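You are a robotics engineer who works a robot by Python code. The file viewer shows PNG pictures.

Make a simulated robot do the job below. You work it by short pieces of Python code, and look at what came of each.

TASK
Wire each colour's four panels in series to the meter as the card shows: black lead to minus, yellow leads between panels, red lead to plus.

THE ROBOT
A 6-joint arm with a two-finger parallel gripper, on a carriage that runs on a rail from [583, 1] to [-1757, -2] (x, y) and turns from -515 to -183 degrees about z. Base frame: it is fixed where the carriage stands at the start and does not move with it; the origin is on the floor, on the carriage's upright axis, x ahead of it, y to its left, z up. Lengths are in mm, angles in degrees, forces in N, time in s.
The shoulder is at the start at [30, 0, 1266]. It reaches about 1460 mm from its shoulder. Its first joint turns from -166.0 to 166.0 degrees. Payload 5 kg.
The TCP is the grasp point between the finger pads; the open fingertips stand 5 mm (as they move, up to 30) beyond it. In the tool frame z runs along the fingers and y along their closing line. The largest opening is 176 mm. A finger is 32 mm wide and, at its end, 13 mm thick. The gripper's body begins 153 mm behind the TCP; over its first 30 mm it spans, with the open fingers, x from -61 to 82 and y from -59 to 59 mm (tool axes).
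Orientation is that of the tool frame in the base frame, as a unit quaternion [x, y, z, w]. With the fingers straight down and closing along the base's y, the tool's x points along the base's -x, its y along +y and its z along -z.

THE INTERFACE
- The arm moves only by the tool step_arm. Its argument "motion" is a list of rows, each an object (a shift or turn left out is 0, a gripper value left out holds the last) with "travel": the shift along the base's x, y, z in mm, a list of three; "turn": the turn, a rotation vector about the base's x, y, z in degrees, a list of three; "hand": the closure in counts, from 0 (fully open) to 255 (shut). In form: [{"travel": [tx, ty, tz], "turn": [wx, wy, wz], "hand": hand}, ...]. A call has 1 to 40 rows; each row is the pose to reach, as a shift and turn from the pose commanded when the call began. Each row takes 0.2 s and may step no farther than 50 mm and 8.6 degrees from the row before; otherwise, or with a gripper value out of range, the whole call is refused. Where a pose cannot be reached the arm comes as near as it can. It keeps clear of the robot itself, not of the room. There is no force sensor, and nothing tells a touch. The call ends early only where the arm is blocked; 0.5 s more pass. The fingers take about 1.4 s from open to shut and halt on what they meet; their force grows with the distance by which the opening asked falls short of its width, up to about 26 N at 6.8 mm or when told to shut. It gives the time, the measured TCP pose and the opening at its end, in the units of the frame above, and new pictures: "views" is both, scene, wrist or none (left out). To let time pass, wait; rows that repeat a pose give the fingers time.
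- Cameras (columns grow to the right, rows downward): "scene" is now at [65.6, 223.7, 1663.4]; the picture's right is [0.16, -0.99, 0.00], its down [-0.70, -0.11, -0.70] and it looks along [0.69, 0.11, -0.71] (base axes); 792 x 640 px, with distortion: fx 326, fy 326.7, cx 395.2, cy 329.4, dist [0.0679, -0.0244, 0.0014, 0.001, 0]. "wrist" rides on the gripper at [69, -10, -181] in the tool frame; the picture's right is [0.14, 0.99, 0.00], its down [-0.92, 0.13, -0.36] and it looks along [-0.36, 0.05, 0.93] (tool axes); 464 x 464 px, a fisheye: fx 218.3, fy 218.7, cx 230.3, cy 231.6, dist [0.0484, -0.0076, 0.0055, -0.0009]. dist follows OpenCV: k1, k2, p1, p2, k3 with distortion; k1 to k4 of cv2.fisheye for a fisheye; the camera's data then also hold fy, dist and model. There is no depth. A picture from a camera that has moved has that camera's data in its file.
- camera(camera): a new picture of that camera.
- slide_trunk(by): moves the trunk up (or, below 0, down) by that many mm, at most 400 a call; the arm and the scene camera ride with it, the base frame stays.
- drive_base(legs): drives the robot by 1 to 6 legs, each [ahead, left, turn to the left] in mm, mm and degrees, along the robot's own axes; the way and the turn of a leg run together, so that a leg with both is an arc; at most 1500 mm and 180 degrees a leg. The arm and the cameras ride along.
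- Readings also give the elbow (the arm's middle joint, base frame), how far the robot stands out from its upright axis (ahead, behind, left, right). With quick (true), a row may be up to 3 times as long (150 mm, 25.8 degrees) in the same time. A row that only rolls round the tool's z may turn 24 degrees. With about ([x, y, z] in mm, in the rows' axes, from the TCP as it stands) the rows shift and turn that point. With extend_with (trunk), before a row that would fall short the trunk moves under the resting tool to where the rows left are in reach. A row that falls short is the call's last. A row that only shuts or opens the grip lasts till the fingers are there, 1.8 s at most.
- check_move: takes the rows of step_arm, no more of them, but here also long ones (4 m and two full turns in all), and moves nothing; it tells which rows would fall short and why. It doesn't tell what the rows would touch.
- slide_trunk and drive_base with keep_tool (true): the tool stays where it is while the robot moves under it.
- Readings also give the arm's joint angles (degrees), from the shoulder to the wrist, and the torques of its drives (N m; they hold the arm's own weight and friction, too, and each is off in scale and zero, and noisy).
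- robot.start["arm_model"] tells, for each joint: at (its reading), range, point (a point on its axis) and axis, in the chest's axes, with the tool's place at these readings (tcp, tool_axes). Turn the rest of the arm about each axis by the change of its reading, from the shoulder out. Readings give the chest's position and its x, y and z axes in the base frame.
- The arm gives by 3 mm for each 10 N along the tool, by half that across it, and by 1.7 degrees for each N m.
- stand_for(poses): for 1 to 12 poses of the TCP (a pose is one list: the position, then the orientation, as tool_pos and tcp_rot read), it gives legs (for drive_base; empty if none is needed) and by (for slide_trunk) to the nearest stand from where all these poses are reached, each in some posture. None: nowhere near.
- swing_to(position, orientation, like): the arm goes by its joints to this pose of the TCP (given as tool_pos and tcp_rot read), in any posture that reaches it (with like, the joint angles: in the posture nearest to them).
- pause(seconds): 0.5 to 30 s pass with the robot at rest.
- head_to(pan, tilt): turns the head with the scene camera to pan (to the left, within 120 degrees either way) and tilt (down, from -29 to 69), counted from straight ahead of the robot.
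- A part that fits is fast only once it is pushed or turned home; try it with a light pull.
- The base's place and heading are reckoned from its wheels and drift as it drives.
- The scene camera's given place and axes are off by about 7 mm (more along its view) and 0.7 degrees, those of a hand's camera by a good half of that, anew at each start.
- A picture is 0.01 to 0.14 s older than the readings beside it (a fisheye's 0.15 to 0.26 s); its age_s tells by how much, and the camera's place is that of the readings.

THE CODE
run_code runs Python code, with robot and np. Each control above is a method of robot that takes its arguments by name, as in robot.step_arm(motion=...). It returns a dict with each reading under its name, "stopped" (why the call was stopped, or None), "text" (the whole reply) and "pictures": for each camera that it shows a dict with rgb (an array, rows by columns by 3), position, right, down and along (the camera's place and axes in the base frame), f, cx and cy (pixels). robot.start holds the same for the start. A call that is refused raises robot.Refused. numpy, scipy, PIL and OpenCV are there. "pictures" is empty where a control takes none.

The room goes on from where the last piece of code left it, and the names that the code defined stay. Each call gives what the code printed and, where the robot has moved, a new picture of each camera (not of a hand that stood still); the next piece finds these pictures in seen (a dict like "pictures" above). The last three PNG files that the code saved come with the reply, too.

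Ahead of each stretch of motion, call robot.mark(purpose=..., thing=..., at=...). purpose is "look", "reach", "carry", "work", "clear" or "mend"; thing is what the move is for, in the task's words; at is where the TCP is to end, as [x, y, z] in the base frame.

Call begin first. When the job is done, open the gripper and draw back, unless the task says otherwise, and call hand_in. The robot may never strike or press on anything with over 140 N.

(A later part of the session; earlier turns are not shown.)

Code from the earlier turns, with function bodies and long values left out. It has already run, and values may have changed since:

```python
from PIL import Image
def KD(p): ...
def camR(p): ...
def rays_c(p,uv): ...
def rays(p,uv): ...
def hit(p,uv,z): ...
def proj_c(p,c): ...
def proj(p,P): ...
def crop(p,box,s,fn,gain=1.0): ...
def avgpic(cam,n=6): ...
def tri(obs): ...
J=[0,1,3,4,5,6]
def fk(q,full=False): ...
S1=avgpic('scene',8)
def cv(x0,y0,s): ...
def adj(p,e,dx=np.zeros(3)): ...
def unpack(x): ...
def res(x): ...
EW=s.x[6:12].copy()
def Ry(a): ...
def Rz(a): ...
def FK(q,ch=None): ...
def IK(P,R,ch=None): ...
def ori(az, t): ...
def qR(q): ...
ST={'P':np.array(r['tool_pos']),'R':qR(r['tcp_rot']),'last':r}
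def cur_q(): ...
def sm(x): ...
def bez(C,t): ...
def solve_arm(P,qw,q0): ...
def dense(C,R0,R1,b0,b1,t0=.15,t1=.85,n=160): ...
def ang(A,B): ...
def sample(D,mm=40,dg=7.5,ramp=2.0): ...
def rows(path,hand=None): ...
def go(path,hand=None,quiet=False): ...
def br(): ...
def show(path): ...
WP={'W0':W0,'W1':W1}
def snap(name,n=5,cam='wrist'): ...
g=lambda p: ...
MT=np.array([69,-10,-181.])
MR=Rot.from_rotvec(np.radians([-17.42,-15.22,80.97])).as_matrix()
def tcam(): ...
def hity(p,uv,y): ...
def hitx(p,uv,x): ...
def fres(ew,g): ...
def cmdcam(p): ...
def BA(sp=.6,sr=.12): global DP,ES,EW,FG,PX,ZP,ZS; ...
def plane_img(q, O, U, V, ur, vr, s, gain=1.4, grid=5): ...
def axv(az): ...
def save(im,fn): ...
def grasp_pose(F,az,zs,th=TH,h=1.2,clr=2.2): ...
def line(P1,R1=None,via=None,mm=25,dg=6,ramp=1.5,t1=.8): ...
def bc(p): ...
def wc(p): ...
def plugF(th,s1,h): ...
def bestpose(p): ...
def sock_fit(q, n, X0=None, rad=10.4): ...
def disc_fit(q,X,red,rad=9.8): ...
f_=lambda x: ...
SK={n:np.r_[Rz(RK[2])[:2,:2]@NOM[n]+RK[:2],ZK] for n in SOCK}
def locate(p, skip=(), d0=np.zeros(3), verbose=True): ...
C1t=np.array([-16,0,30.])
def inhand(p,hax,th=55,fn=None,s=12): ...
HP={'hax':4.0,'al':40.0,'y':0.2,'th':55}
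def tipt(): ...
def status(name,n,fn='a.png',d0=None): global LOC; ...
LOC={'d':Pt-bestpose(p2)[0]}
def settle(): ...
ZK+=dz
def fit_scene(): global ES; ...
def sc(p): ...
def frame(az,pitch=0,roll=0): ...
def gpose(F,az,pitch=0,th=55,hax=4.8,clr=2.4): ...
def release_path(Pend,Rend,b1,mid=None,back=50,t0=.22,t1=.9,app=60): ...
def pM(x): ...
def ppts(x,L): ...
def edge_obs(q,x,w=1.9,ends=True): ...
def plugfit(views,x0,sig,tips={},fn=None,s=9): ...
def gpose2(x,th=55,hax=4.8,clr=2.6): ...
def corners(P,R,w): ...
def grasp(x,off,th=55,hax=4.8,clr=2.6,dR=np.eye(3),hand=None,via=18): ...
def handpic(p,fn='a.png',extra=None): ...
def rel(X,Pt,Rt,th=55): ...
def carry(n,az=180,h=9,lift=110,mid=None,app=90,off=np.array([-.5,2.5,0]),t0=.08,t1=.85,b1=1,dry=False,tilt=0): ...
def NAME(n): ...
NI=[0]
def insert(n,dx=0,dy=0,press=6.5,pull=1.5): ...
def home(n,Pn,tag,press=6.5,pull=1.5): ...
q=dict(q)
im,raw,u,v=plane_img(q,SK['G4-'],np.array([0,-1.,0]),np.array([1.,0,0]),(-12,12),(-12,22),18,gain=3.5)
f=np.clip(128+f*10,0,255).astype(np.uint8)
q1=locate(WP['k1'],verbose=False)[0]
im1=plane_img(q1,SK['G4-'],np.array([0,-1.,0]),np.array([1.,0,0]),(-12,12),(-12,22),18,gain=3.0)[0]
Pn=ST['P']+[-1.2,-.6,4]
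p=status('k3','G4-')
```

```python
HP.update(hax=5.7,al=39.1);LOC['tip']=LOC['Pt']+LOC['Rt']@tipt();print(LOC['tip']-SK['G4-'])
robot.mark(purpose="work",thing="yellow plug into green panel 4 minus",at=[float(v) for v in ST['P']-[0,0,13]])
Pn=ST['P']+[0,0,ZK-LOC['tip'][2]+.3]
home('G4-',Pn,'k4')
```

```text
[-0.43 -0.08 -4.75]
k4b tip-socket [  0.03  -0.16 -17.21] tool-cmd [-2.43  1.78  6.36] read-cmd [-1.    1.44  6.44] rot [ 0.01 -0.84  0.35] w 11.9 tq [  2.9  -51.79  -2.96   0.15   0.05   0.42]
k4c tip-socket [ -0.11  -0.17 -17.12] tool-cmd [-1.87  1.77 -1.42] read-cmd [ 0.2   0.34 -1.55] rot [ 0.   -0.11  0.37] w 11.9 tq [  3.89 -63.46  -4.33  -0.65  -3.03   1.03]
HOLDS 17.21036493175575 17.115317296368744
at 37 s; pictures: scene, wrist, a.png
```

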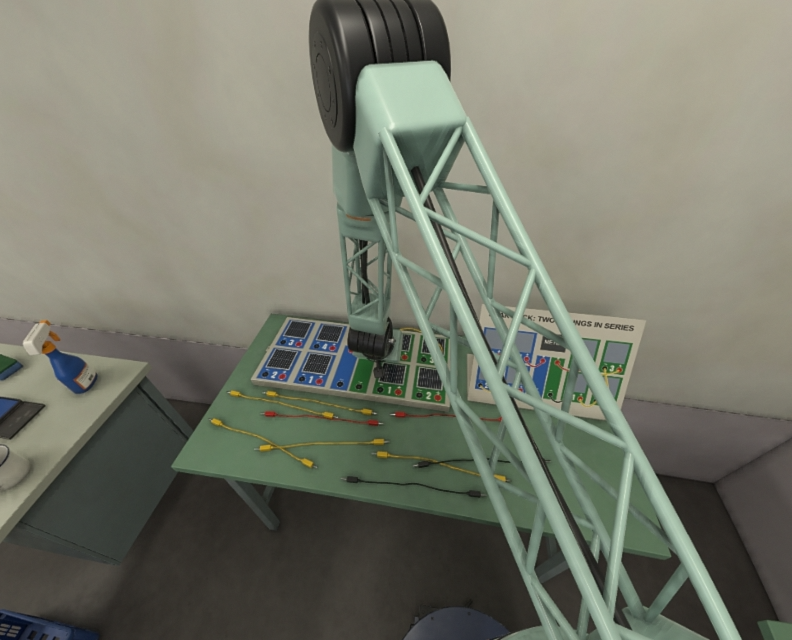

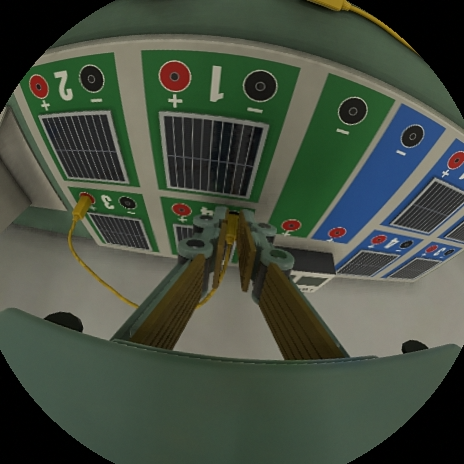

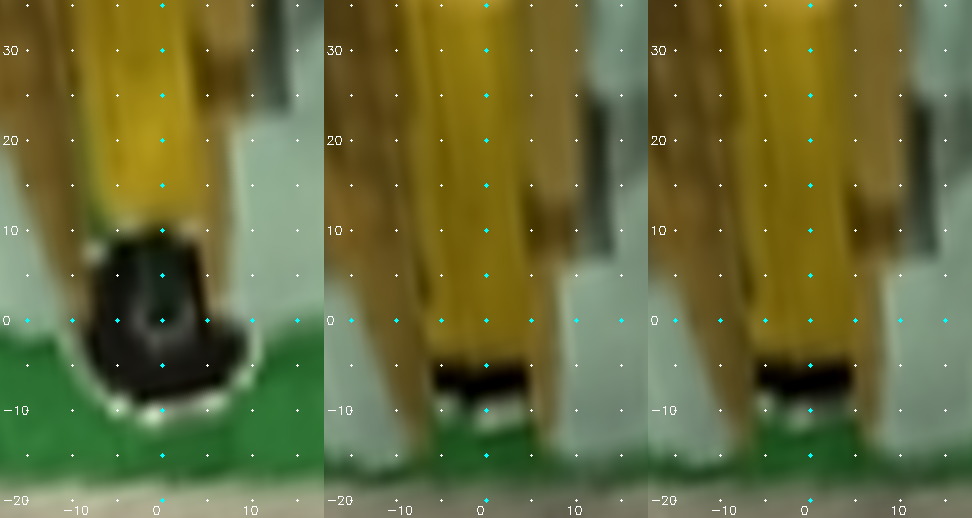

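```python
ZT=798.7
def reach(x,thing,th=55,hax=5.2,up=42,mid=None,rel_hand=210,hand=210,b1=0,dry=False,prev=None,**kw):
    Pg,Rg,s1=gpose2(np.array(x,float),th,hax);Pp=Pg+[0,0,up]
    path=release_path(Pp,Rg,b1,mid=mid,**kw);Q=np.array([e[2] for e in path])
    print(len(path),'rows; q min',Q.min(0),'max',Q.max(0),'Pg',Pg);ck=robot.check_move(motion=rows(path))['text'];print(ck)
    if dry or 'every row' not in ck:
        show(path);return None
    robot.mark(purpose="clear",thing=prev or "plug in its socket",at=[float(v) for v in ST['P']])
    go([(ST['P'],ST['R'])],hand=rel_hand,quiet=True)
    robot.mark(purpose="reach",thing=thing,at=[float(v) for v in Pg])
    go(path,hand=[rel_hand]*3+[hand]*(len(path)-3));settle();return path
FLAT=[4,4,.05,8,.05,.05]
xr=plugfit([sc(S1)],[1171.5,-33,ZT+6,-85,0,0],FLAT)
reach(xr,"red lead, first plug",mid=[[1170,200,980]],prev="yellow plug in green panel 4 minus",dry=True)
```

```text
plug [1172.89  -32.62  804.7   -82.52   -0.      0.  ] sd [0.59 0.48 0.05 2.29 0.05 0.05] shifts [] rms 0.2
22 rows; q min [-34.63  41.68 120.47 -73.34 -31.65  -4.68] max [-20.22  61.6  128.57  38.3   54.46   4.76] Pg [1168.15    3.42  829.81]
every row is in reach
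[1306.95  353.25  876.69] [ 0.57 -0.   -0.82] [-34.14  53.61 122.03  37.97 -31.47  -4.68]
[1291.78  349.38  896.15] [ 0.57 -0.   -0.82] [-34.63  51.52 124.32  38.3  -31.65  -4.5 ]
[1270.43  331.36  916.88] [ 0.53  0.03 -0.84] [-32.91  48.32 127.6   33.43 -28.88  -3.46]
[1256.28  312.09  927.1 ] [ 0.45  0.07 -0.89] [-29.29  45.7  128.57  24.53 -21.71  -3.03]
[1244.12  291.37  934.02] [ 0.36  0.1  -0.93] [-26.    43.86 128.5   15.58 -14.5   -2.59]
[1233.49  270.09  938.72] [ 0.28  0.1  -0.96] [-23.39  42.65 127.73   6.97  -7.57  -2.17]
[1224.26  249.1   941.74] [ 0.2   0.08 -0.98] [-21.61  41.96 126.58  -1.05  -1.11  -1.77]
[1216.26  228.82  943.45] [ 0.14  0.04 -0.99] [-20.6   41.68 125.3   -8.42   4.83  -1.41]
[1209.28  209.34  944.15] [ 0.09 -0.02 -1.  ] [-20.22  41.72 124.06 -15.21  10.3   -1.08]
[1203.15  190.59  944.04] [ 0.04 -0.09 -1.  ] [-20.33  42.05 122.95 -21.49  15.36  -0.77]
[1197.71  172.46  943.22] [ 0.01 -0.16 -0.99] [-20.8   42.63 122.02 -27.37  20.1   -0.48]
[1192.84  154.81  941.77] [-0.01 -0.25 -0.97] [-21.53  43.45 121.3  -32.91  24.56  -0.21]
[1188.48  137.55  939.72] [-0.02 -0.33 -0.94] [-22.43  44.51 120.81 -38.17  28.8    0.05]
[1184.56  120.59  937.05] [-0.02 -0.41 -0.91] [-23.43  45.81 120.53 -43.2   32.85   0.29]
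[1181.04  103.83  933.72] [-0.02 -0.5  -0.87] [-24.47  47.34 120.47 -48.04  36.74   0.53]
[1177.89   87.18  929.64] [-0.01 -0.57 -0.82] [-25.49  49.12 120.61 -52.72  40.51   0.76]
[1175.09   70.54  924.66] [ 0.01 -0.65 -0.76] [-26.45  51.16 120.93 -57.26  44.17   0.98]
[1172.66   53.8   918.45] [ 0.04 -0.71 -0.7 ] [-27.29  53.47 121.4  -61.71  47.76   1.2 ]
[1170.6    36.79  910.39] [ 0.07 -0.77 -0.64] [-27.97  56.12 121.96 -66.1   51.29   1.41]
[1168.99   19.4   898.86] [ 0.11 -0.81 -0.57] [-28.3   59.06 122.5  -70.31  54.46   1.79]
[1168.19    5.06  880.46] [ 0.11 -0.81 -0.57] [-27.14  60.78 122.72 -72.81  53.9    4.08]
[1168.15    3.42  871.81] [ 0.11 -0.81 -0.57] [-27.    61.6  122.46 -73.34  53.74   4.76]
at 37 s; pictures: scene, wrist
```

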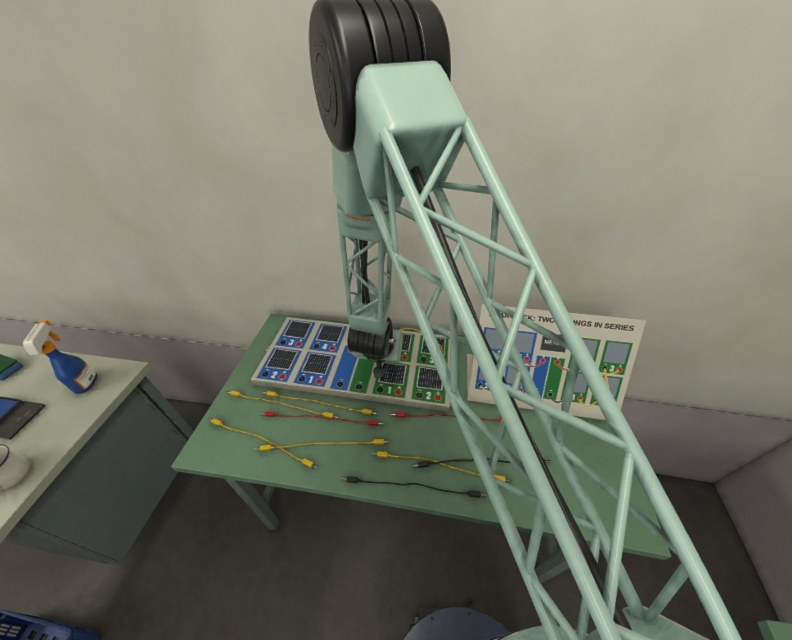

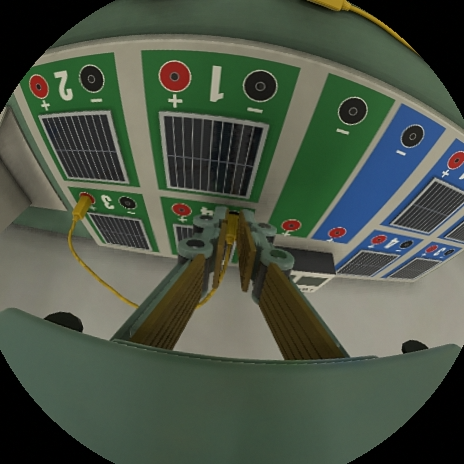

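```python
def relcam(p):
    P,R=bestpose(p);q=dict(p);q['position']=p['cmdP']+R@MT;q['right'],q['down'],q['along']=(R@MR).T;return adj(q,EW),R@p['cmdR'].T
reach(xr,"red lead, first plug",mid=[[1170,200,980]],prev="yellow plug in green panel 4 minus")
p=snap('c1');q,dR=relcam(p);xr=plugfit([q],xr,FLAT,fn='a.png');Sx=avgpic('scene',4);crop(Sx,(350,300,470,420),6,'b.png',1.3)
```

```text
22 rows; q min [-34.63  41.68 120.47 -73.34 -31.65  -4.68] max [-20.22  61.6  128.57  38.3   54.46   4.76] Pg [1168.15    3.42  829.81]
every row is in reach
t 42.2 pos [1166.8, 1.9, 873.5] err [-1.35 -1.52  1.69] rot [-0.24  0.03 -0.01] w 30.8 q [-26.9  61.6 122.4 -73.2  53.9   4.6] chest [562.5, -0.0, 1266.6]
plug [1172.68  -33.25  804.7   -83.59   -0.     -0.  ] sd [0.15 0.23 0.05 0.52 0.05 0.05] shifts [] rms 0.36
at 43 s; pictures: scene, wrist, a.png, b.png
```

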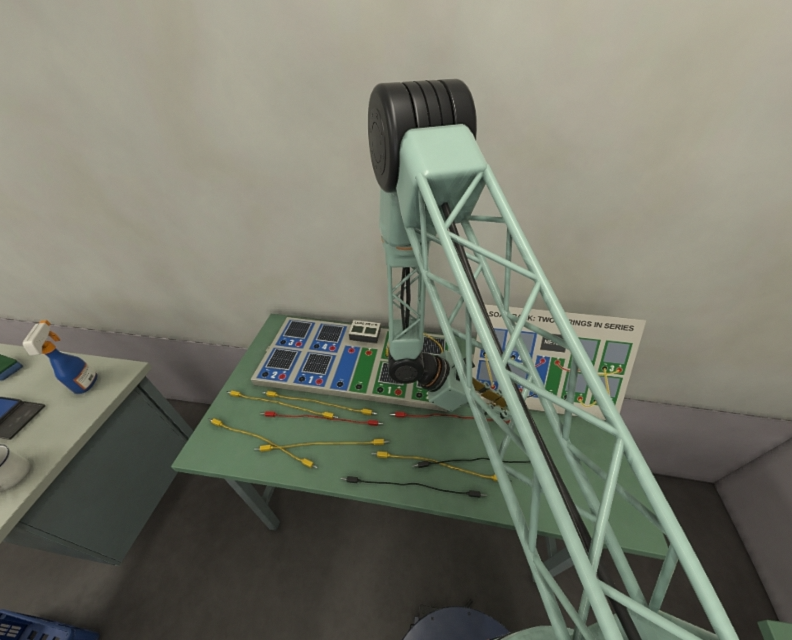

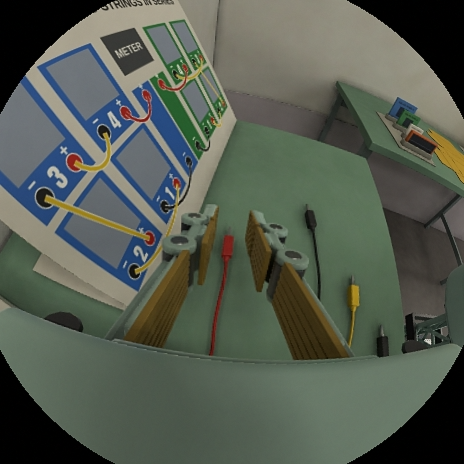

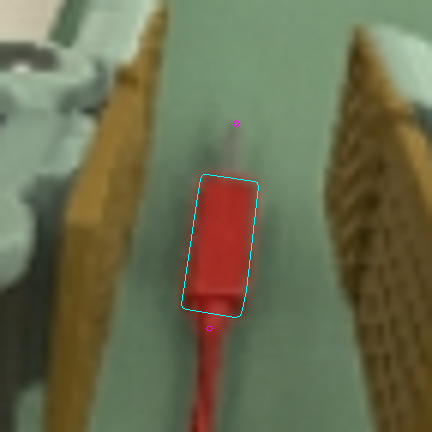

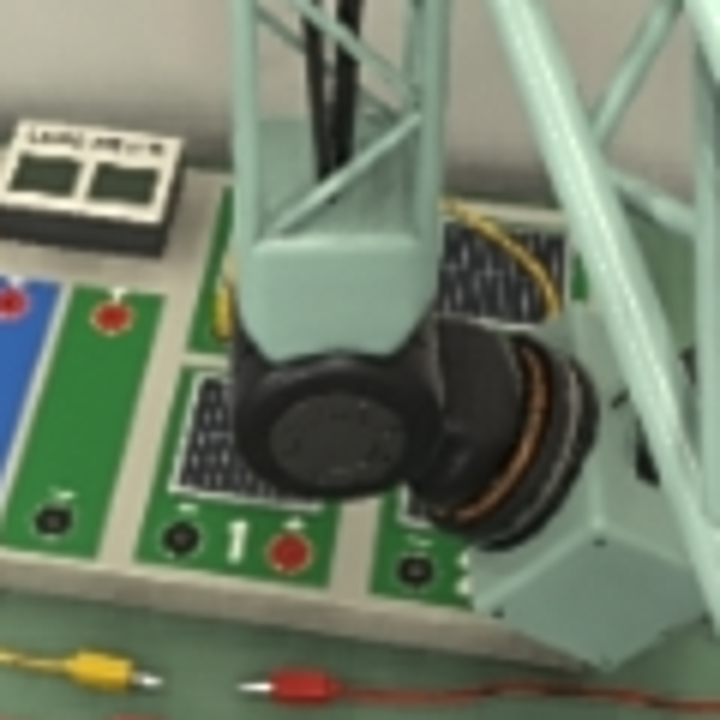

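```python
def front_edge(p,hax,th):
    t=np.radians(th);at=np.array([np.cos(t),0,np.sin(t)]);up=np.array([np.sin(t),0,-np.cos(t)]);T=tcam();T['rgb']=p['rgb']
    im,raw,u,v=plane_img(T,C1t+up*(hax+5.7),np.array([0,1.,0]),at,(-8,8),(10,32),10,grid=0);es=[]
    e0=32*np.cos(t)+2.6
    for sel in ((u>-4.2)&(u<-2.8),(u>2.8)&(u<4.2)):
        col=raw[:,sel].mean(1);e=e0
        for it in range(3):
            w=(v>e-2.6)&(v<e+2.6);c_=col[w];d=c_[-1]-c_[0];al=np.clip((c_-c_[0])@d/(d@d),0,1);e=v[w][-1]+al.sum()*.1
        es.append(e)
    return es
def take(x,dR,hax=6.2,true_hax=5.5,th=55,off=np.zeros(3),name='h',**kw):
    grasp(x,off,th=th,hax=hax,dR=dR,**kw);p=snap(name);es=front_edge(p,true_hax,th)
    HP.update(hax=true_hax,al=float(np.mean(es))+18.05,y=-0.1);print('edges',np.array(es),HP,'tq',np.array(ST['last']['joint torques'])[J]);handpic(p);return p
print(front_edge(WP['h1'],5.3,55),front_edge(WP['h2'],5.7,55),np.array(ST['last']['joint torques'])[J])
p=take(xr,dR,name='h3')
```

```text
[np.float64(20.818334341049), np.float64(20.40040454864482)] [np.float64(20.719131612777513), np.float64(20.470853757858077)] [  1.22 -61.49   1.03   0.14   2.53   0.52]
lowest finger corner 798.495223332866 q [-26.77  65.68 119.92 -73.58  53.23   6.56]
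t 44.8 pos [1167.6, 3.0, 830.1] err [-1.02  0.13  1.29] rot [-0.26 -0.13 -0.07] w 12.1 q [-26.9  65.7 119.7 -73.3  53.5   6.3] chest [562.4, -0.1, 1266.6]
edges [22.24 22.09] {'hax': 5.5, 'al': 40.21555750370008, 'y': -0.1, 'th': 55} tq [  0.85 -61.56   1.21   0.28   2.55   0.38]
at 45 s; pictures: scene, wrist, a.png
```

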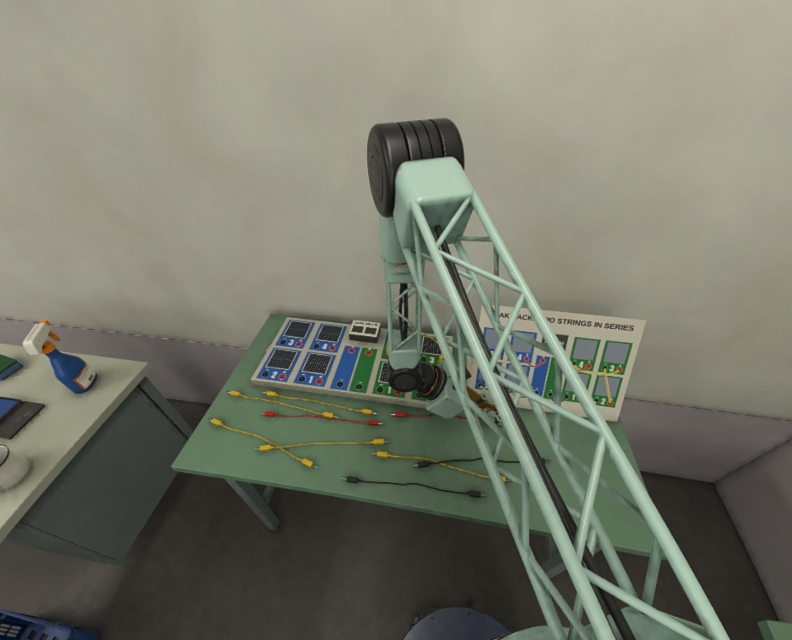

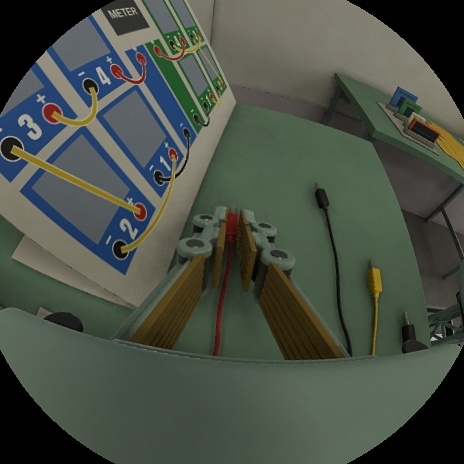

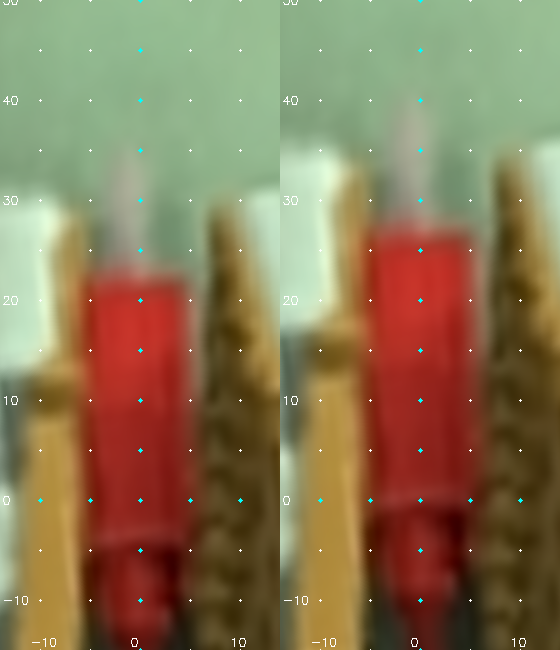

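```python
HP.update(hax=5.4,al=40.6,y=-0.1)
def carry(n,az=180,h=6,lift=110,mid=None,app=(0,0,70),off=np.array([-1.4,2.0,0]),t0=.08,t1=.8,b1=1,dry=False,tilt=0):
    Ri=ori(az,HP['th']-90+tilt);Pp=SK[n]+[0,0,h]-Ri@tipt()-off
    C=[ST['P'],ST['P']+([0,0,lift] if np.isscalar(lift) else lift)]+([] if mid is None else list(mid))+[Pp+app,Pp]
    path=sample(dense(C,ST['R'],Ri,br(),b1,t0,t1));Q=np.array([e[2] for e in path])
    print(len(path),'rows; q min',Q.min(0),'max',Q.max(0));ck=robot.check_move(motion=rows(path))['text'];print(ck)
    if dry or 'every row' not in ck:
        for e in path:print('tip',e[0]+e[1]@tipt(),'z',e[1][:,2],'body',e[0]+e[1]@[0,0,-190])
        return None
    robot.mark(purpose="carry",thing=NAME(n),at=[float(v) for v in Pp-[0,0,h+17.5]])
    go(path);settle();LOC['d']=np.zeros(3);return status('pre'+n,n)
def insert(n,dx=0,dy=0,press=6.5,pull=1.5):
    NI[0]+=1;tag='%s_%d_'%(n,NI[0]);LOC['tip']=LOC['Pt']+LOC['Rt']@tipt();LOC['free']=LOC['off'].copy();d=SK[n]+[dx,dy,0]-LOC['tip']
    robot.mark(purpose="work",thing=NAME(n).replace(' lead to',' plug into'),at=[float(v) for v in ST['P']+d-[0,0,17.4]])
    Pn=ST['P']+d;LOC['Pn']=Pn;go([(np.r_[Pn[:2],(ST['P'][2]+Pn[2])/2+.5],ST['R']),(Pn+[0,0,0],ST['R']),(Pn-[0,0,4.5],ST['R'])],quiet=True);settle();status(tag+'a',n)
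    if LOC['off'][2]-LOC['free'][2]>1.1:print('NOT ENTERED');return False
    return home(n,Pn,tag,press,pull)
carry('G4+',mid=[[1160,220,970]],app=(-60,0,45),dry=True)
```

```text
22 rows; q min [-30.29  40.96 120.3  -72.99 -34.67  -2.45] max [-15.89  64.74 134.61  31.46  53.62   5.74]
every row is in reach
tip [1174.87  -52.06  814.32] z [ 0.09 -0.81 -0.57] body [1151.5   158.44  947.96]
tip [1174.54  -44.4   837.19] z [ 0.09 -0.81 -0.58] body [1151.97  165.49  971.93]
tip [1171.12  -31.44  848.78] z [ 0.05 -0.77 -0.64] body [1160.07  167.51 1000.49]
tip [1168.33  -17.2   855.84] z [ 0.01 -0.71 -0.71] body [1167.27  168.24 1024.15]
tip [1166.22   -1.99  860.63] z [-0.02 -0.64 -0.77] body [1173.39  167.67 1044.71]
tip [1164.85   14.1   864.1 ] z [-0.04 -0.57 -0.82] body [1178.31  166.   1062.75]
tip [1164.28   30.99  866.76] z [-0.05 -0.49 -0.87] body [1181.93  163.56 1078.5 ]
tip [1164.58   48.63  868.93] z [-0.06 -0.41 -0.91] body [1184.2   160.73 1092.02]
tip [1165.82   66.96  870.83] z [-0.05 -0.33 -0.94] body [1185.07  157.97 1103.34]
tip [1168.12   85.92  872.56] z [-0.04 -0.24 -0.97] body [1184.53  155.75 1112.5 ]
tip [1171.57  105.47  874.22] z [-0.01 -0.16 -0.99] body [1182.58  154.65 1119.53]
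tip [1176.36  125.57  875.81] z [ 0.02 -0.09 -1.  ] body [1179.27  155.31 1124.46]
tip [1182.68  146.21  877.29] z [ 0.07 -0.02 -1.  ] body [1174.69  158.47 1127.3 ]
tip [1190.87  167.39  878.55] z [ 0.13  0.03 -0.99] body [1168.98  165.02 1128.02]
tip [1201.36  189.07  879.39] z [ 0.2   0.07 -0.98] body [1162.47  175.98 1126.44]
tip [1214.75  211.12  879.48] z [ 0.28  0.09 -0.96] body [1155.72  192.33 1122.13]
tip [1231.69  233.06  878.35] z [ 0.37  0.08 -0.93] body [1149.82  214.56 1114.3 ]
tip [1252.86  254.15  875.31] z [ 0.47  0.05 -0.88] body [1146.68  241.86 1101.78]
tip [1280.18  274.15  868.76] z [ 0.56  0.01 -0.83] body [1149.91  272.4  1082.65]
tip [1310.72  291.85  853.33] z [ 0.57 -0.   -0.82] body [1176.83  291.95 1064.97]
tip [1330.17  296.75  840.72] z [ 0.57 -0.   -0.82] body [1196.28  296.85 1052.36]
tip [1337.37  297.16  835.5 ] z [ 0.57 -0.   -0.82] body [1203.48  297.26 1047.14]
at 45 s; pictures: scene, wrist
```

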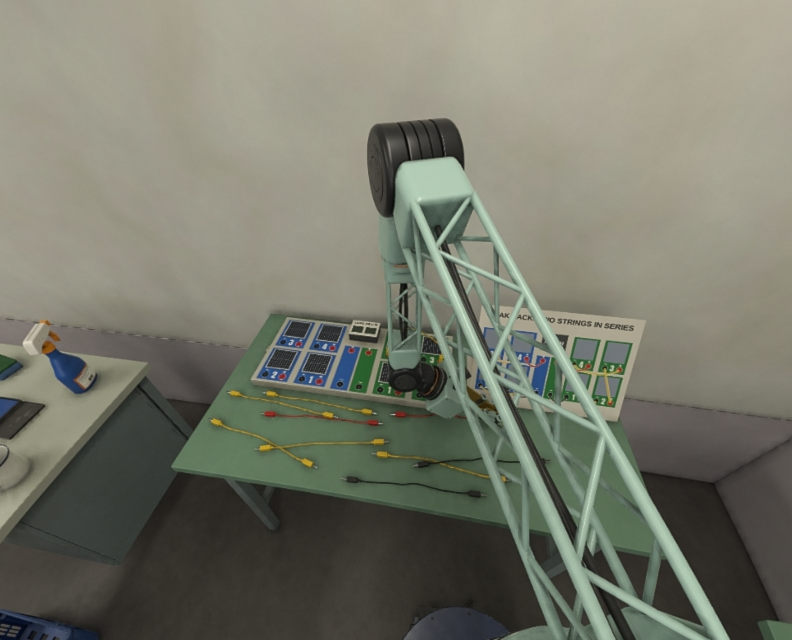

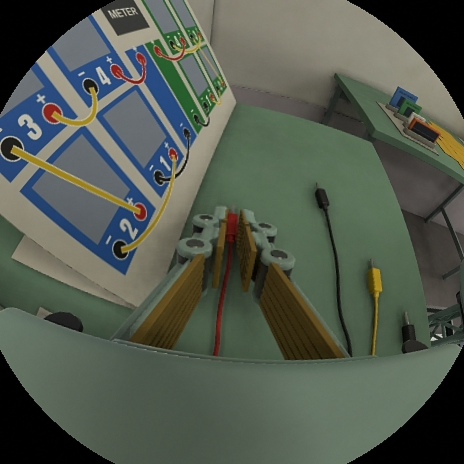

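```python
p=carry('G4+',mid=[[1160,220,985]],app=(-55,0,45),lift=130);Sx=avgpic('scene',4);crop(Sx,(340,300,470,440),5,'b.png',1.3)
```

```text
22 rows; q min [-30.22  39.89 120.31 -73.01 -34.15  -2.45] max [-15.9   64.73 134.56  31.48  53.88   5.75]
every row is in reach
t 49.8 pos [1313.5, 298.8, 893.4] err [1.04 1.54 1.9 ] rot [-0.18 -0.02  0.18] w 12.1 q [-29.4  51.7 125.3  31.5 -32.5  -3. ] chest [562.5, -0.2, 1266.7]
preG4+ tip-socket [ 1.07 -0.26  8.18] tool-cmd [-0.76  1.77  1.98] read-cmd [0.94 1.74 1.8 ] rot [-0.16 -0.44  0.28] w 12.1 tq [  1.63 -61.04  -4.61  -0.18  -1.82   0.55]
at 50 s; pictures: scene, wrist, a.png, b.png
```

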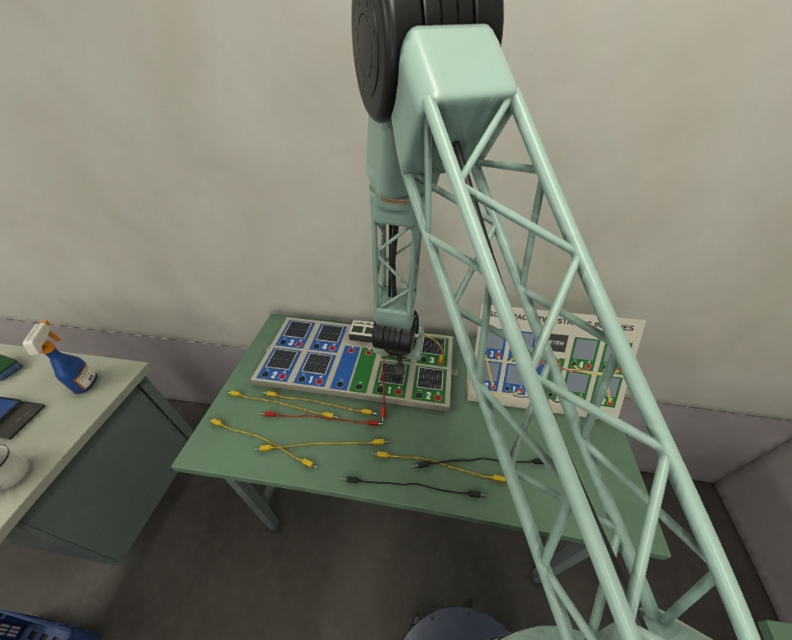

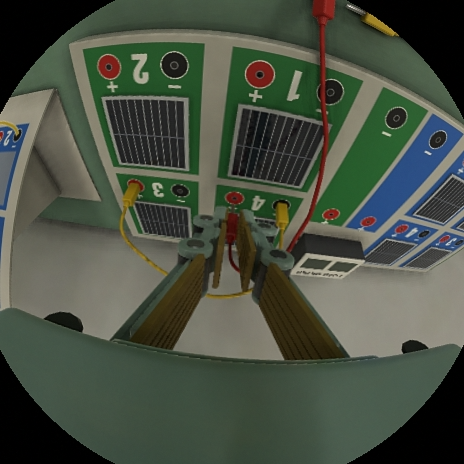

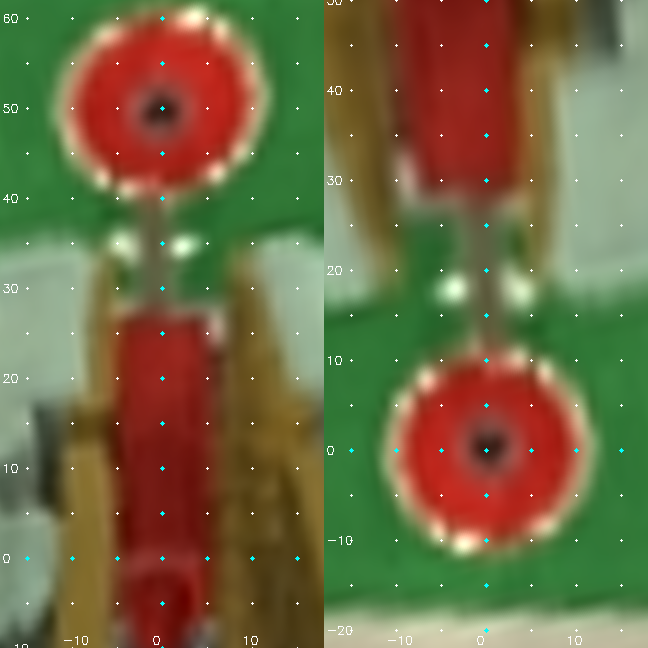

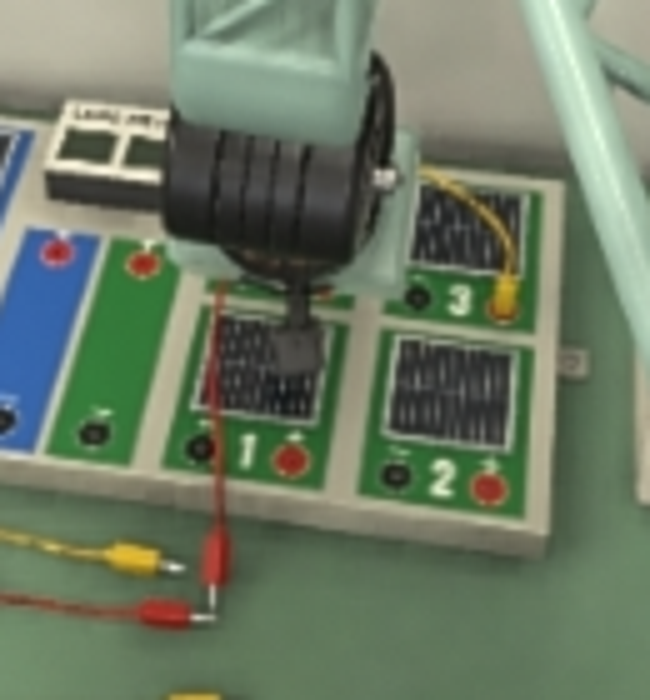

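```python
def aim(n):
    X,rad,er=sock_fit(LOC['q'],n,SK[n],rad=10.8)
    d=np.zeros(3) if X is None or np.abs(X-SK[n]).max()>1.2 else X-SK[n];print('socket seen off by',d,round(rad,1),round(er,2));return d[0],d[1]
HP.update(hax=4.9,al=41.0,y=-0.5)
insert('G4+',*aim('G4+'))
```

```text
socket seen off by [-0.02 -0.33  0.  ] 10.7 0.31
G4+_2_a tip-socket [ 0.51 -0.11 -4.73] tool-cmd [-0.25  1.81  1.74] read-cmd [1.73 2.11 1.48] rot [-0.02 -0.46  0.37] w 12.1 tq [  1.92 -59.78  -2.17   0.14  -1.73   0.52]
Traceback (most recent call last):
  File "code47", line 6, in <module>
    insert('G4+',*aim('G4+'))
    ~~~~~~^^^^^^^^^^^^^^^^^^^
  File "code45", line 17, in insert
    if LOC['off'][2]-LOC['free'][2]>1.1:print('NOT ENTERED');return False
                     ~~~^^^^^^^^
KeyError: 'free'
at 52 s; pictures: scene, wrist, a.png
```

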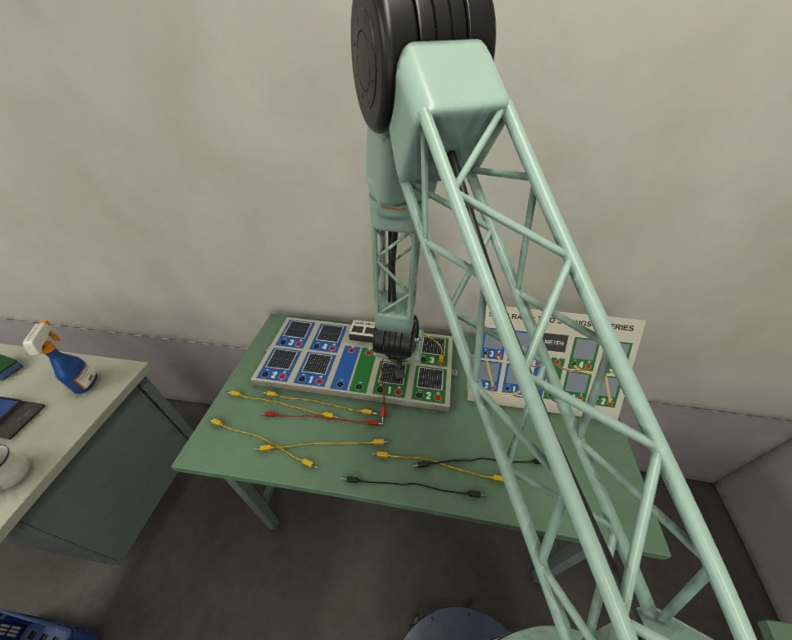

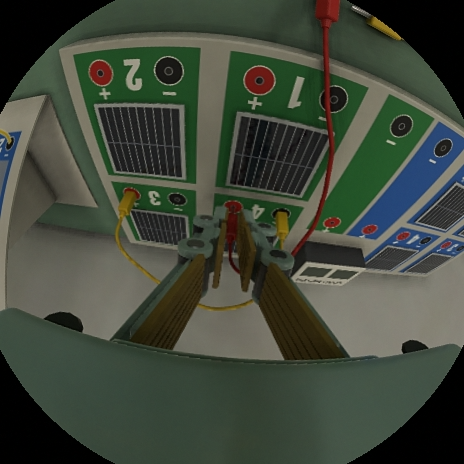

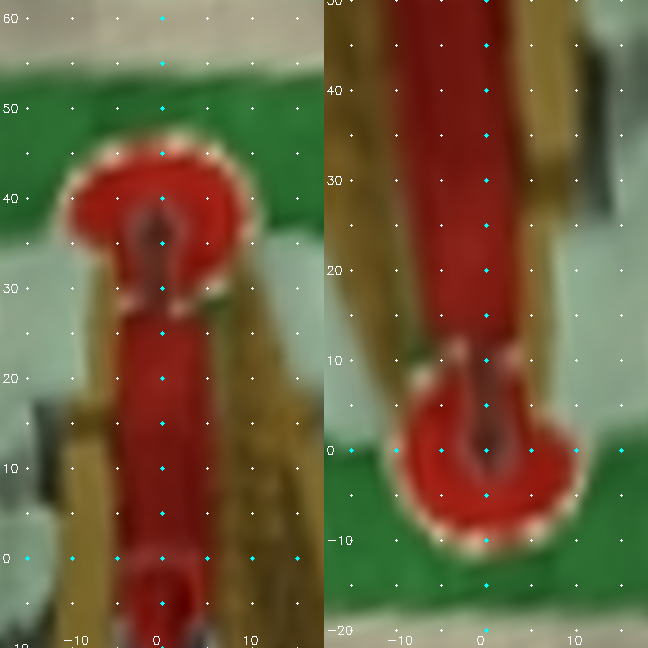

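```python
IN={}
def insert(n,dx=0,dy=0,press=6.5,pull=1.5):
    NI[0]+=1;tag='%s_%d_'%(n,NI[0]);LOC['tip']=LOC['Pt']+LOC['Rt']@tipt();IN['free']=LOC['off'].copy();d=SK[n]+[dx,dy,0]-LOC['tip']
    robot.mark(purpose="work",thing=NAME(n).replace(' lead to',' plug into'),at=[float(v) for v in ST['P']+d-[0,0,17.4]])
    Pn=ST['P']+d;IN['Pn']=Pn;go([(np.r_[Pn[:2],(ST['P'][2]+Pn[2])/2+.5],ST['R']),(Pn+[0,0,0],ST['R']),(Pn-[0,0,4.5],ST['R'])],quiet=True);settle();status(tag+'a',n)
    if LOC['off'][2]-IN['free'][2]>1.1:print('NOT ENTERED');return False
    return home(n,Pn,tag,press,pull)
home('G4+',ST['P']+[0,0,4.7],'G4+x')
Sx=avgpic('scene',6);crop(Sx,(360,385,410,435),12,'b.png',1.3);pG=WP['preG4+'];crop(pG,(300,0,360,60),10,'c.png',1.4)
```

```text
G4+xb tip-socket [  1.02  -0.3  -17.71] tool-cmd [-0.6   1.73  7.57] read-cmd [0.63 0.61 7.88] rot [-0.06 -1.34  0.23] w 12.1 tq [ -0.69 -47.75   0.72  -0.06   1.69   0.3 ]
G4+xc tip-socket [  0.82  -0.36 -17.68] tool-cmd [-0.27  1.64  0.15] read-cmd [0.93 0.51 0.49] rot [-0.06 -0.79  0.3 ] w 12.1 tq [  1.43 -60.66  -1.11   0.11  -0.73   0.48]
HOLDS 17.70621855758918 17.678072174364615
at 55 s; pictures: scene, wrist, a.png, b.png, c.png
```

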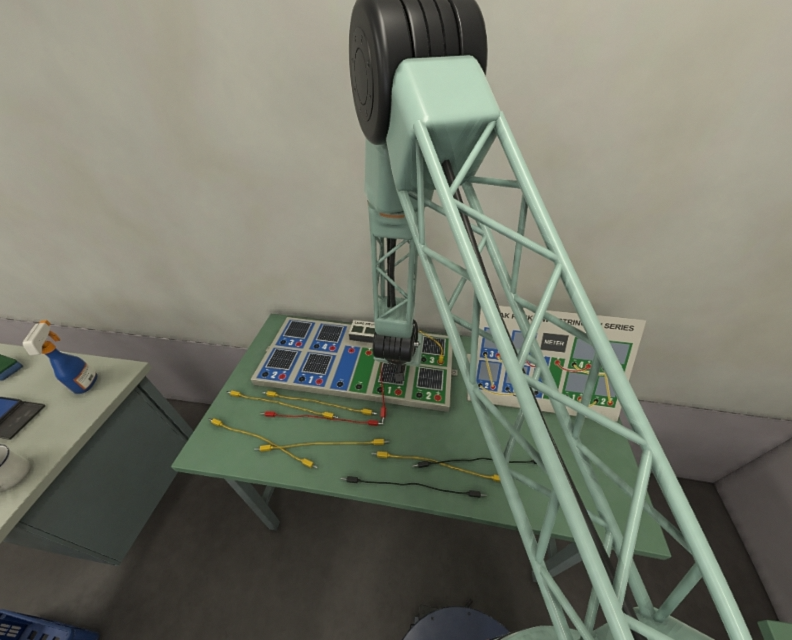

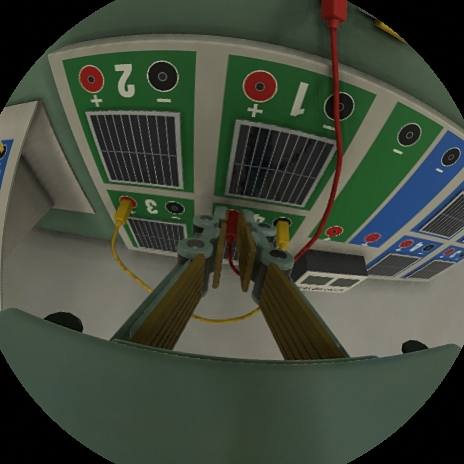

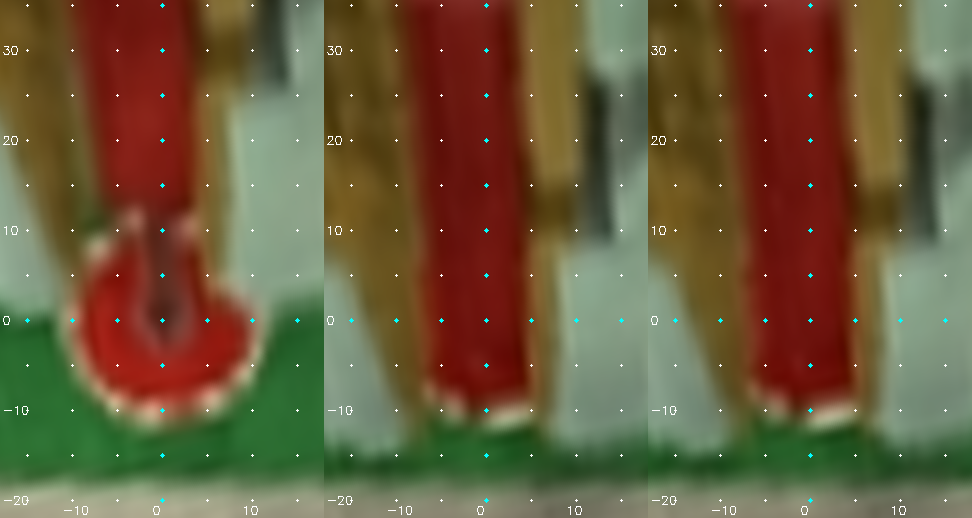

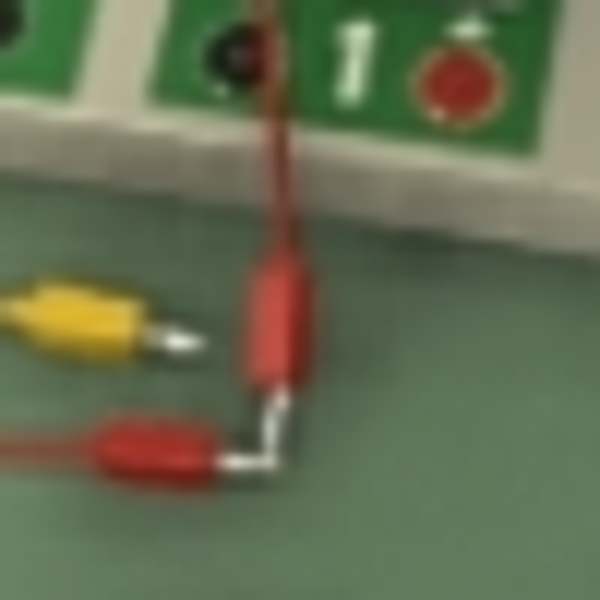

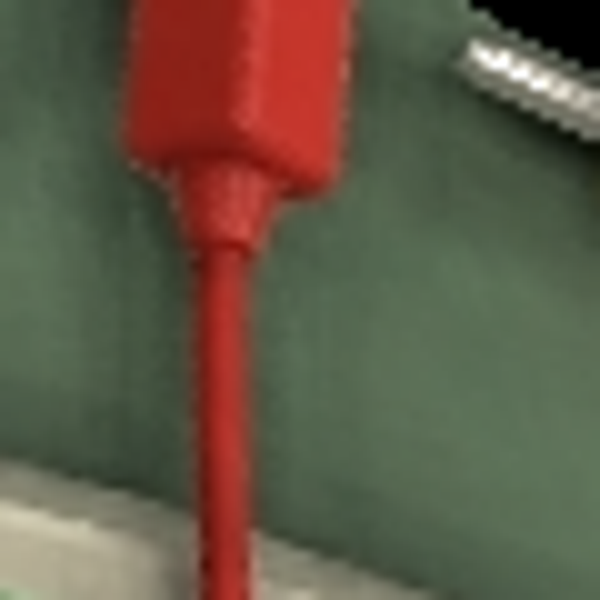

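```python
qG=locate(pG,verbose=False)[0];s2=cv(360,385,12);s3=cv(300,0,10)
print(tri([(qG,s3(225,245)),(sc(Sx),s2(286,238))]),hit(sc(Sx),[s2(268,458),s2(203,343)],ZT+3))
x=plugfit([qG,sc(Sx)],[1122,330,808,180,22,32],[4,4,1.5,8,8,10],tips={1:s2(268,458)},fn='a.png');print(ppts(x,[[18,0,0],[-32,0,0]]))
for ro in(32,20,10):
    Pg,Rg,_=gpose2(np.r_[x[:5],ro],55,6);print(ro,corners(Pg,Rg,26)[[0,3,4,7]])
```

```text
(array([1148.59,  334.45,  823.99]), [0.4, 0.4]) [[1102.06  330.93  801.7 ]
 [1129.92  352.69  801.7 ]]
plug [1123.01  329.42  806.83  185.54   19.61   62.82] sd [0.44 0.6  2.01 1.2  4.49 1.84] shifts [ 2.63 -3.19  0.46] rms 0.98
[[1106.13  327.78  800.79]
 [1153.01  332.32  817.57]]
32 [[1142.19  305.93  822.05]
 [1147.13  350.71  796.09]
 [1116.21  317.37  836.83]
 [1121.16  362.15  810.87]]
20 [[1144.12  304.85  816.93]
 [1145.35  354.07  800.18]
 [1117.82  311.31  833.97]
 [1119.05  360.52  817.22]]
10 [[1145.69  304.84  812.55]
 [1143.77  356.11  804.04]
 [1119.42  306.87  830.71]
 [1117.49  358.13  822.2 ]]
at 55 s; pictures: a.png
```

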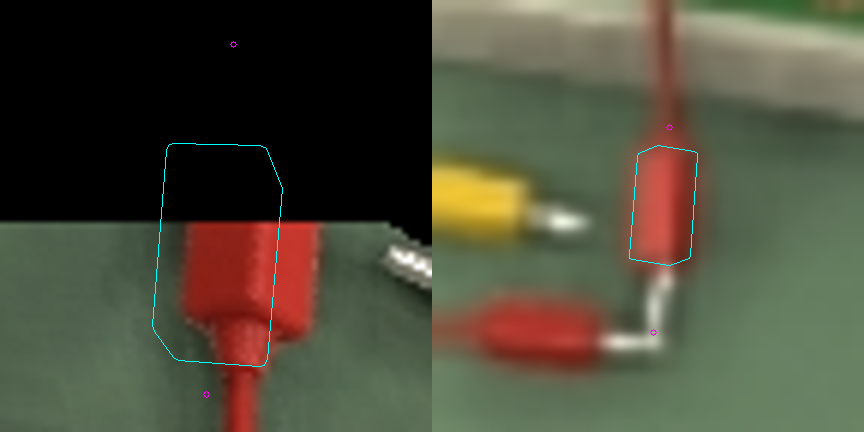

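```python
x=np.array([1121,332.3,809.3,184.6,27,20.])
reach(x,"red lead, second plug",hax=6,prev="red plug in green panel 4 plus",rel_hand=214,hand=214)
p=snap('b2');Sx=avgpic('scene',6);q,Pt,Rt=locate(p)
crop(p,(200,200,270,280),9,'b.png',1.4);crop(Sx,(360,385,410,435),12,'c.png',1.3)
x[5]=32;x1=plugfit([q,sc(Sx)],x,[3,3,1,6,6,10],fn='a.png');print(ppts(x1,[[18,0,0],[-32,0,0]]))
```

```text
14 rows; q min [-30.9   44.33  96.25   2.55 -34.32  -0.73] max [-25.2   57.71 128.33  31.15  58.12  37.79] Pg [1142.28  342.35  846.16]
every row is in reach
t 58.5 pos [1143.6, 343.4, 887.4] err [ 1.32  1.05 -0.76] rot [-0.02  0.06  0.17] w 28.0 q [-30.9  57.8  95.9   2.6  57.8  37.7] chest [562.2, 0.2, 1266.1]
used {'B1-': ([-0.0, 0.0], np.float64(10.9)), 'B1+': ([-0.0, -0.0], np.float64(10.8)), 'BM-': ([0.0, 0.0], np.float64(10.9)), 'GM-': ([-0.2, -0.1], np.float64(10.8)), 'G1+': ([0.1, -0.1], np.float64(10.8)), 'G2+': ([-0.1, 0.0], np.float64(10.8))} 
 tool-read [0.39 1.12 1.28] tool-cmd [1.44 1.8  1.24] rot-cmd [ 0.16 -0.08  0.16]
plug [1118.64  331.77  809.2   185.12   24.59   15.1 ] sd [0.45 0.25 0.88 1.17 3.98 0.98] shifts [ 0.53 -0.92  0.25] rms 0.46
[[1102.33  330.31  801.71]
 [1147.62  334.36  822.52]]
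at 59 s; pictures: scene, wrist, b.png, c.png, a.png
```

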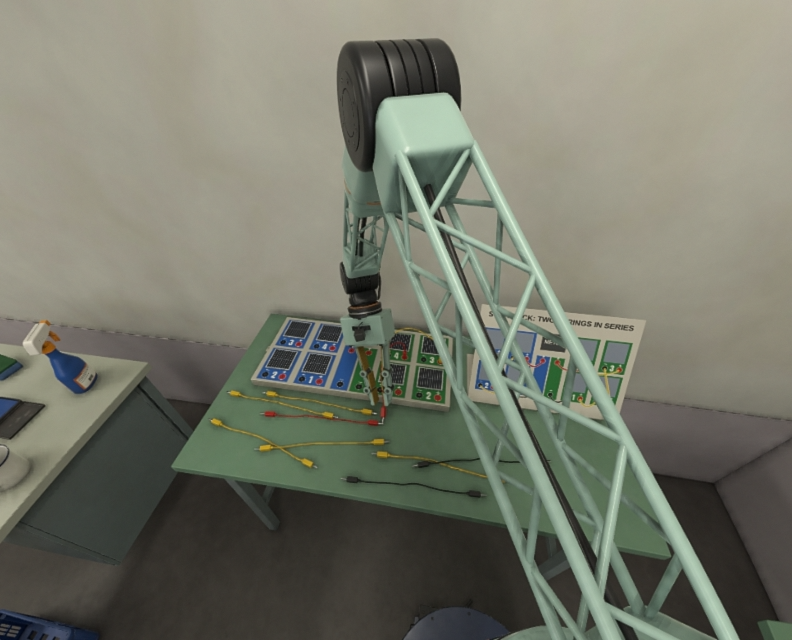

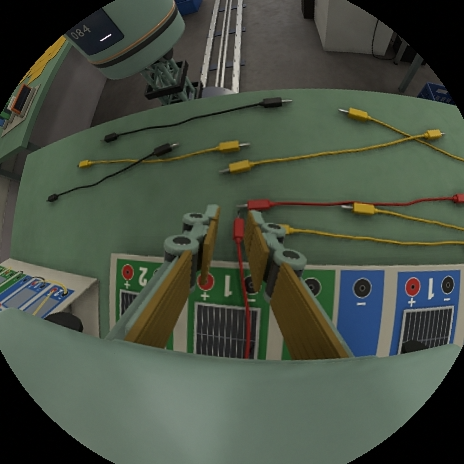

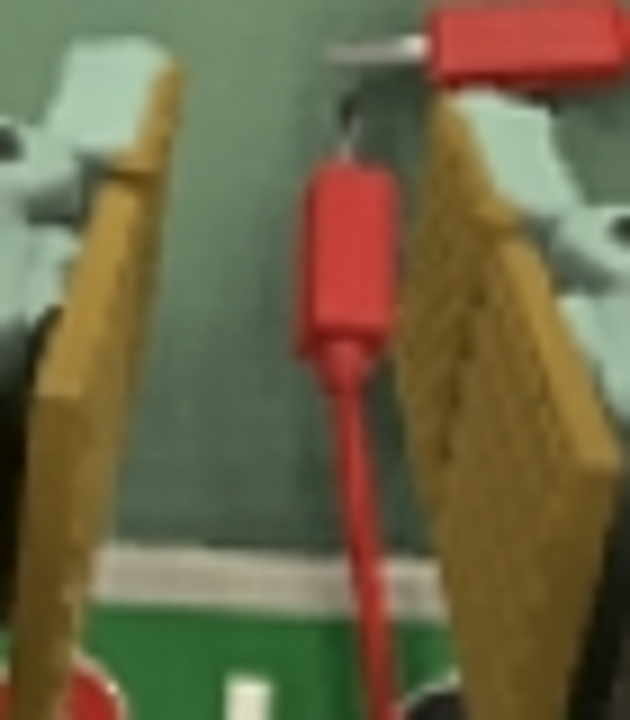

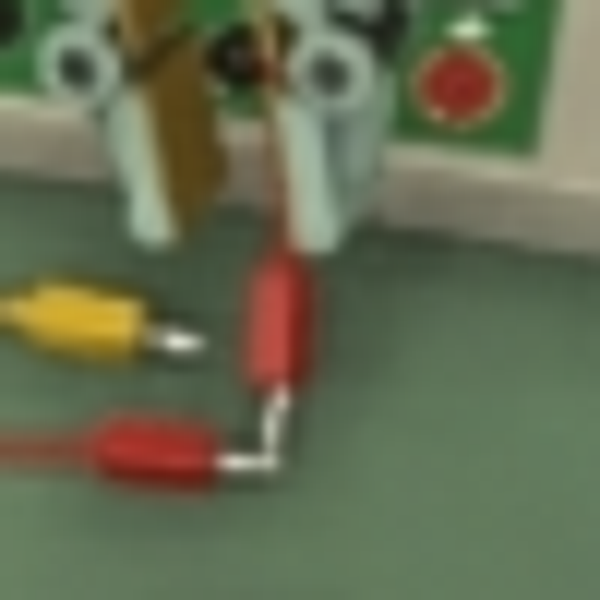

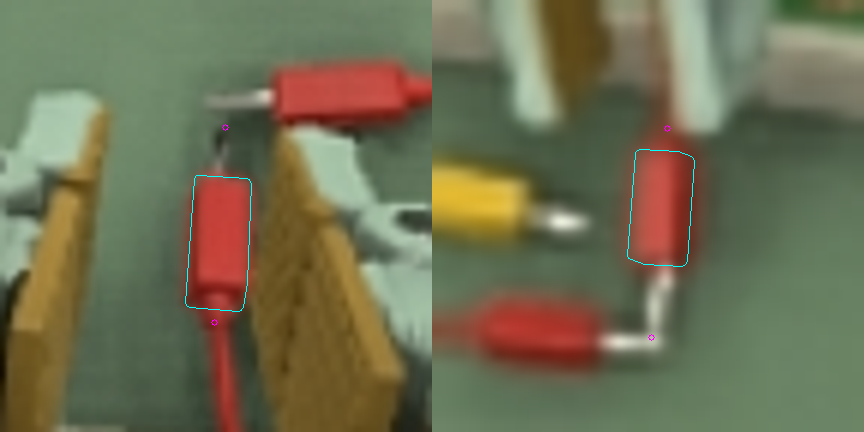

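```python
s4=cv(200,200,9)
print(tri([(qG,s3(225,243)),(q,s4(344,388))]),tri([(q,s4(344,388)),(sc(Sx),s2(286,238))]),hit(q,[s4(352,103)],ZT+2.7))
x1=plugfit([q,sc(Sx)],[1118.6,332,809.2,185,26,28],[3,3,.6,6,6,1],tips={0:s4(352,100)});print(ppts(x1,[[18,0,0],[-32,0,0]]))
x1=plugfit([q,sc(Sx),qG],x1,[1,1,.6,3,3,3],tips={0:s4(352,100)},fn='a.png');print(ppts(x1,[[18,0,0],[-32,0,0]]))
for ro in(28,20,15):
    Pg,Rg,_=gpose2(np.r_[x1[:5],ro],55,6);print(ro,corners(Pg,Rg,28)[[0,3,4,7]])
```

```text
(array([1148.13,  334.78,  821.05]), [0.2, 0.2]) (array([1148.33,  335.16,  824.49]), [0.4, 0.4]) [[1104.64  329.83  801.4 ]]
plug [1119.05  331.66  809.01  186.65   28.6    16.  ] sd [0.21 0.19 0.61 0.59 1.18 0.97] shifts [ 0.71 -0.85  0.33] rms 1.45
[[1103.35  329.83  800.39]
 [1146.96  334.92  824.32]]
plug [1118.91  331.93  808.45  184.92   24.98   12.  ] sd [0.26 0.26 0.78 0.56 1.45 1.45] shifts [ 0.5  -1.41  0.23 -0.88 -0.54  1.74] rms 0.7
[[1102.66  330.53  800.85]
 [1147.81  334.42  821.96]]
28 [[1137.02  306.73  823.98]
 [1143.6   355.16  801.  ]
 [1109.65  316.73  837.21]
 [1116.23  365.15  814.23]]
20 [[1138.68  306.11  820.56]
 [1142.1   357.33  803.82]
 [1110.97  312.72  835.13]
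 [1114.39  363.95  818.39]]
15 [[1139.71  305.98  818.38]
 [1141.11  358.46  805.71]
 [1111.89  310.4   833.58]
 [1113.3   362.87  820.91]]
at 59 s; pictures: a.png
```

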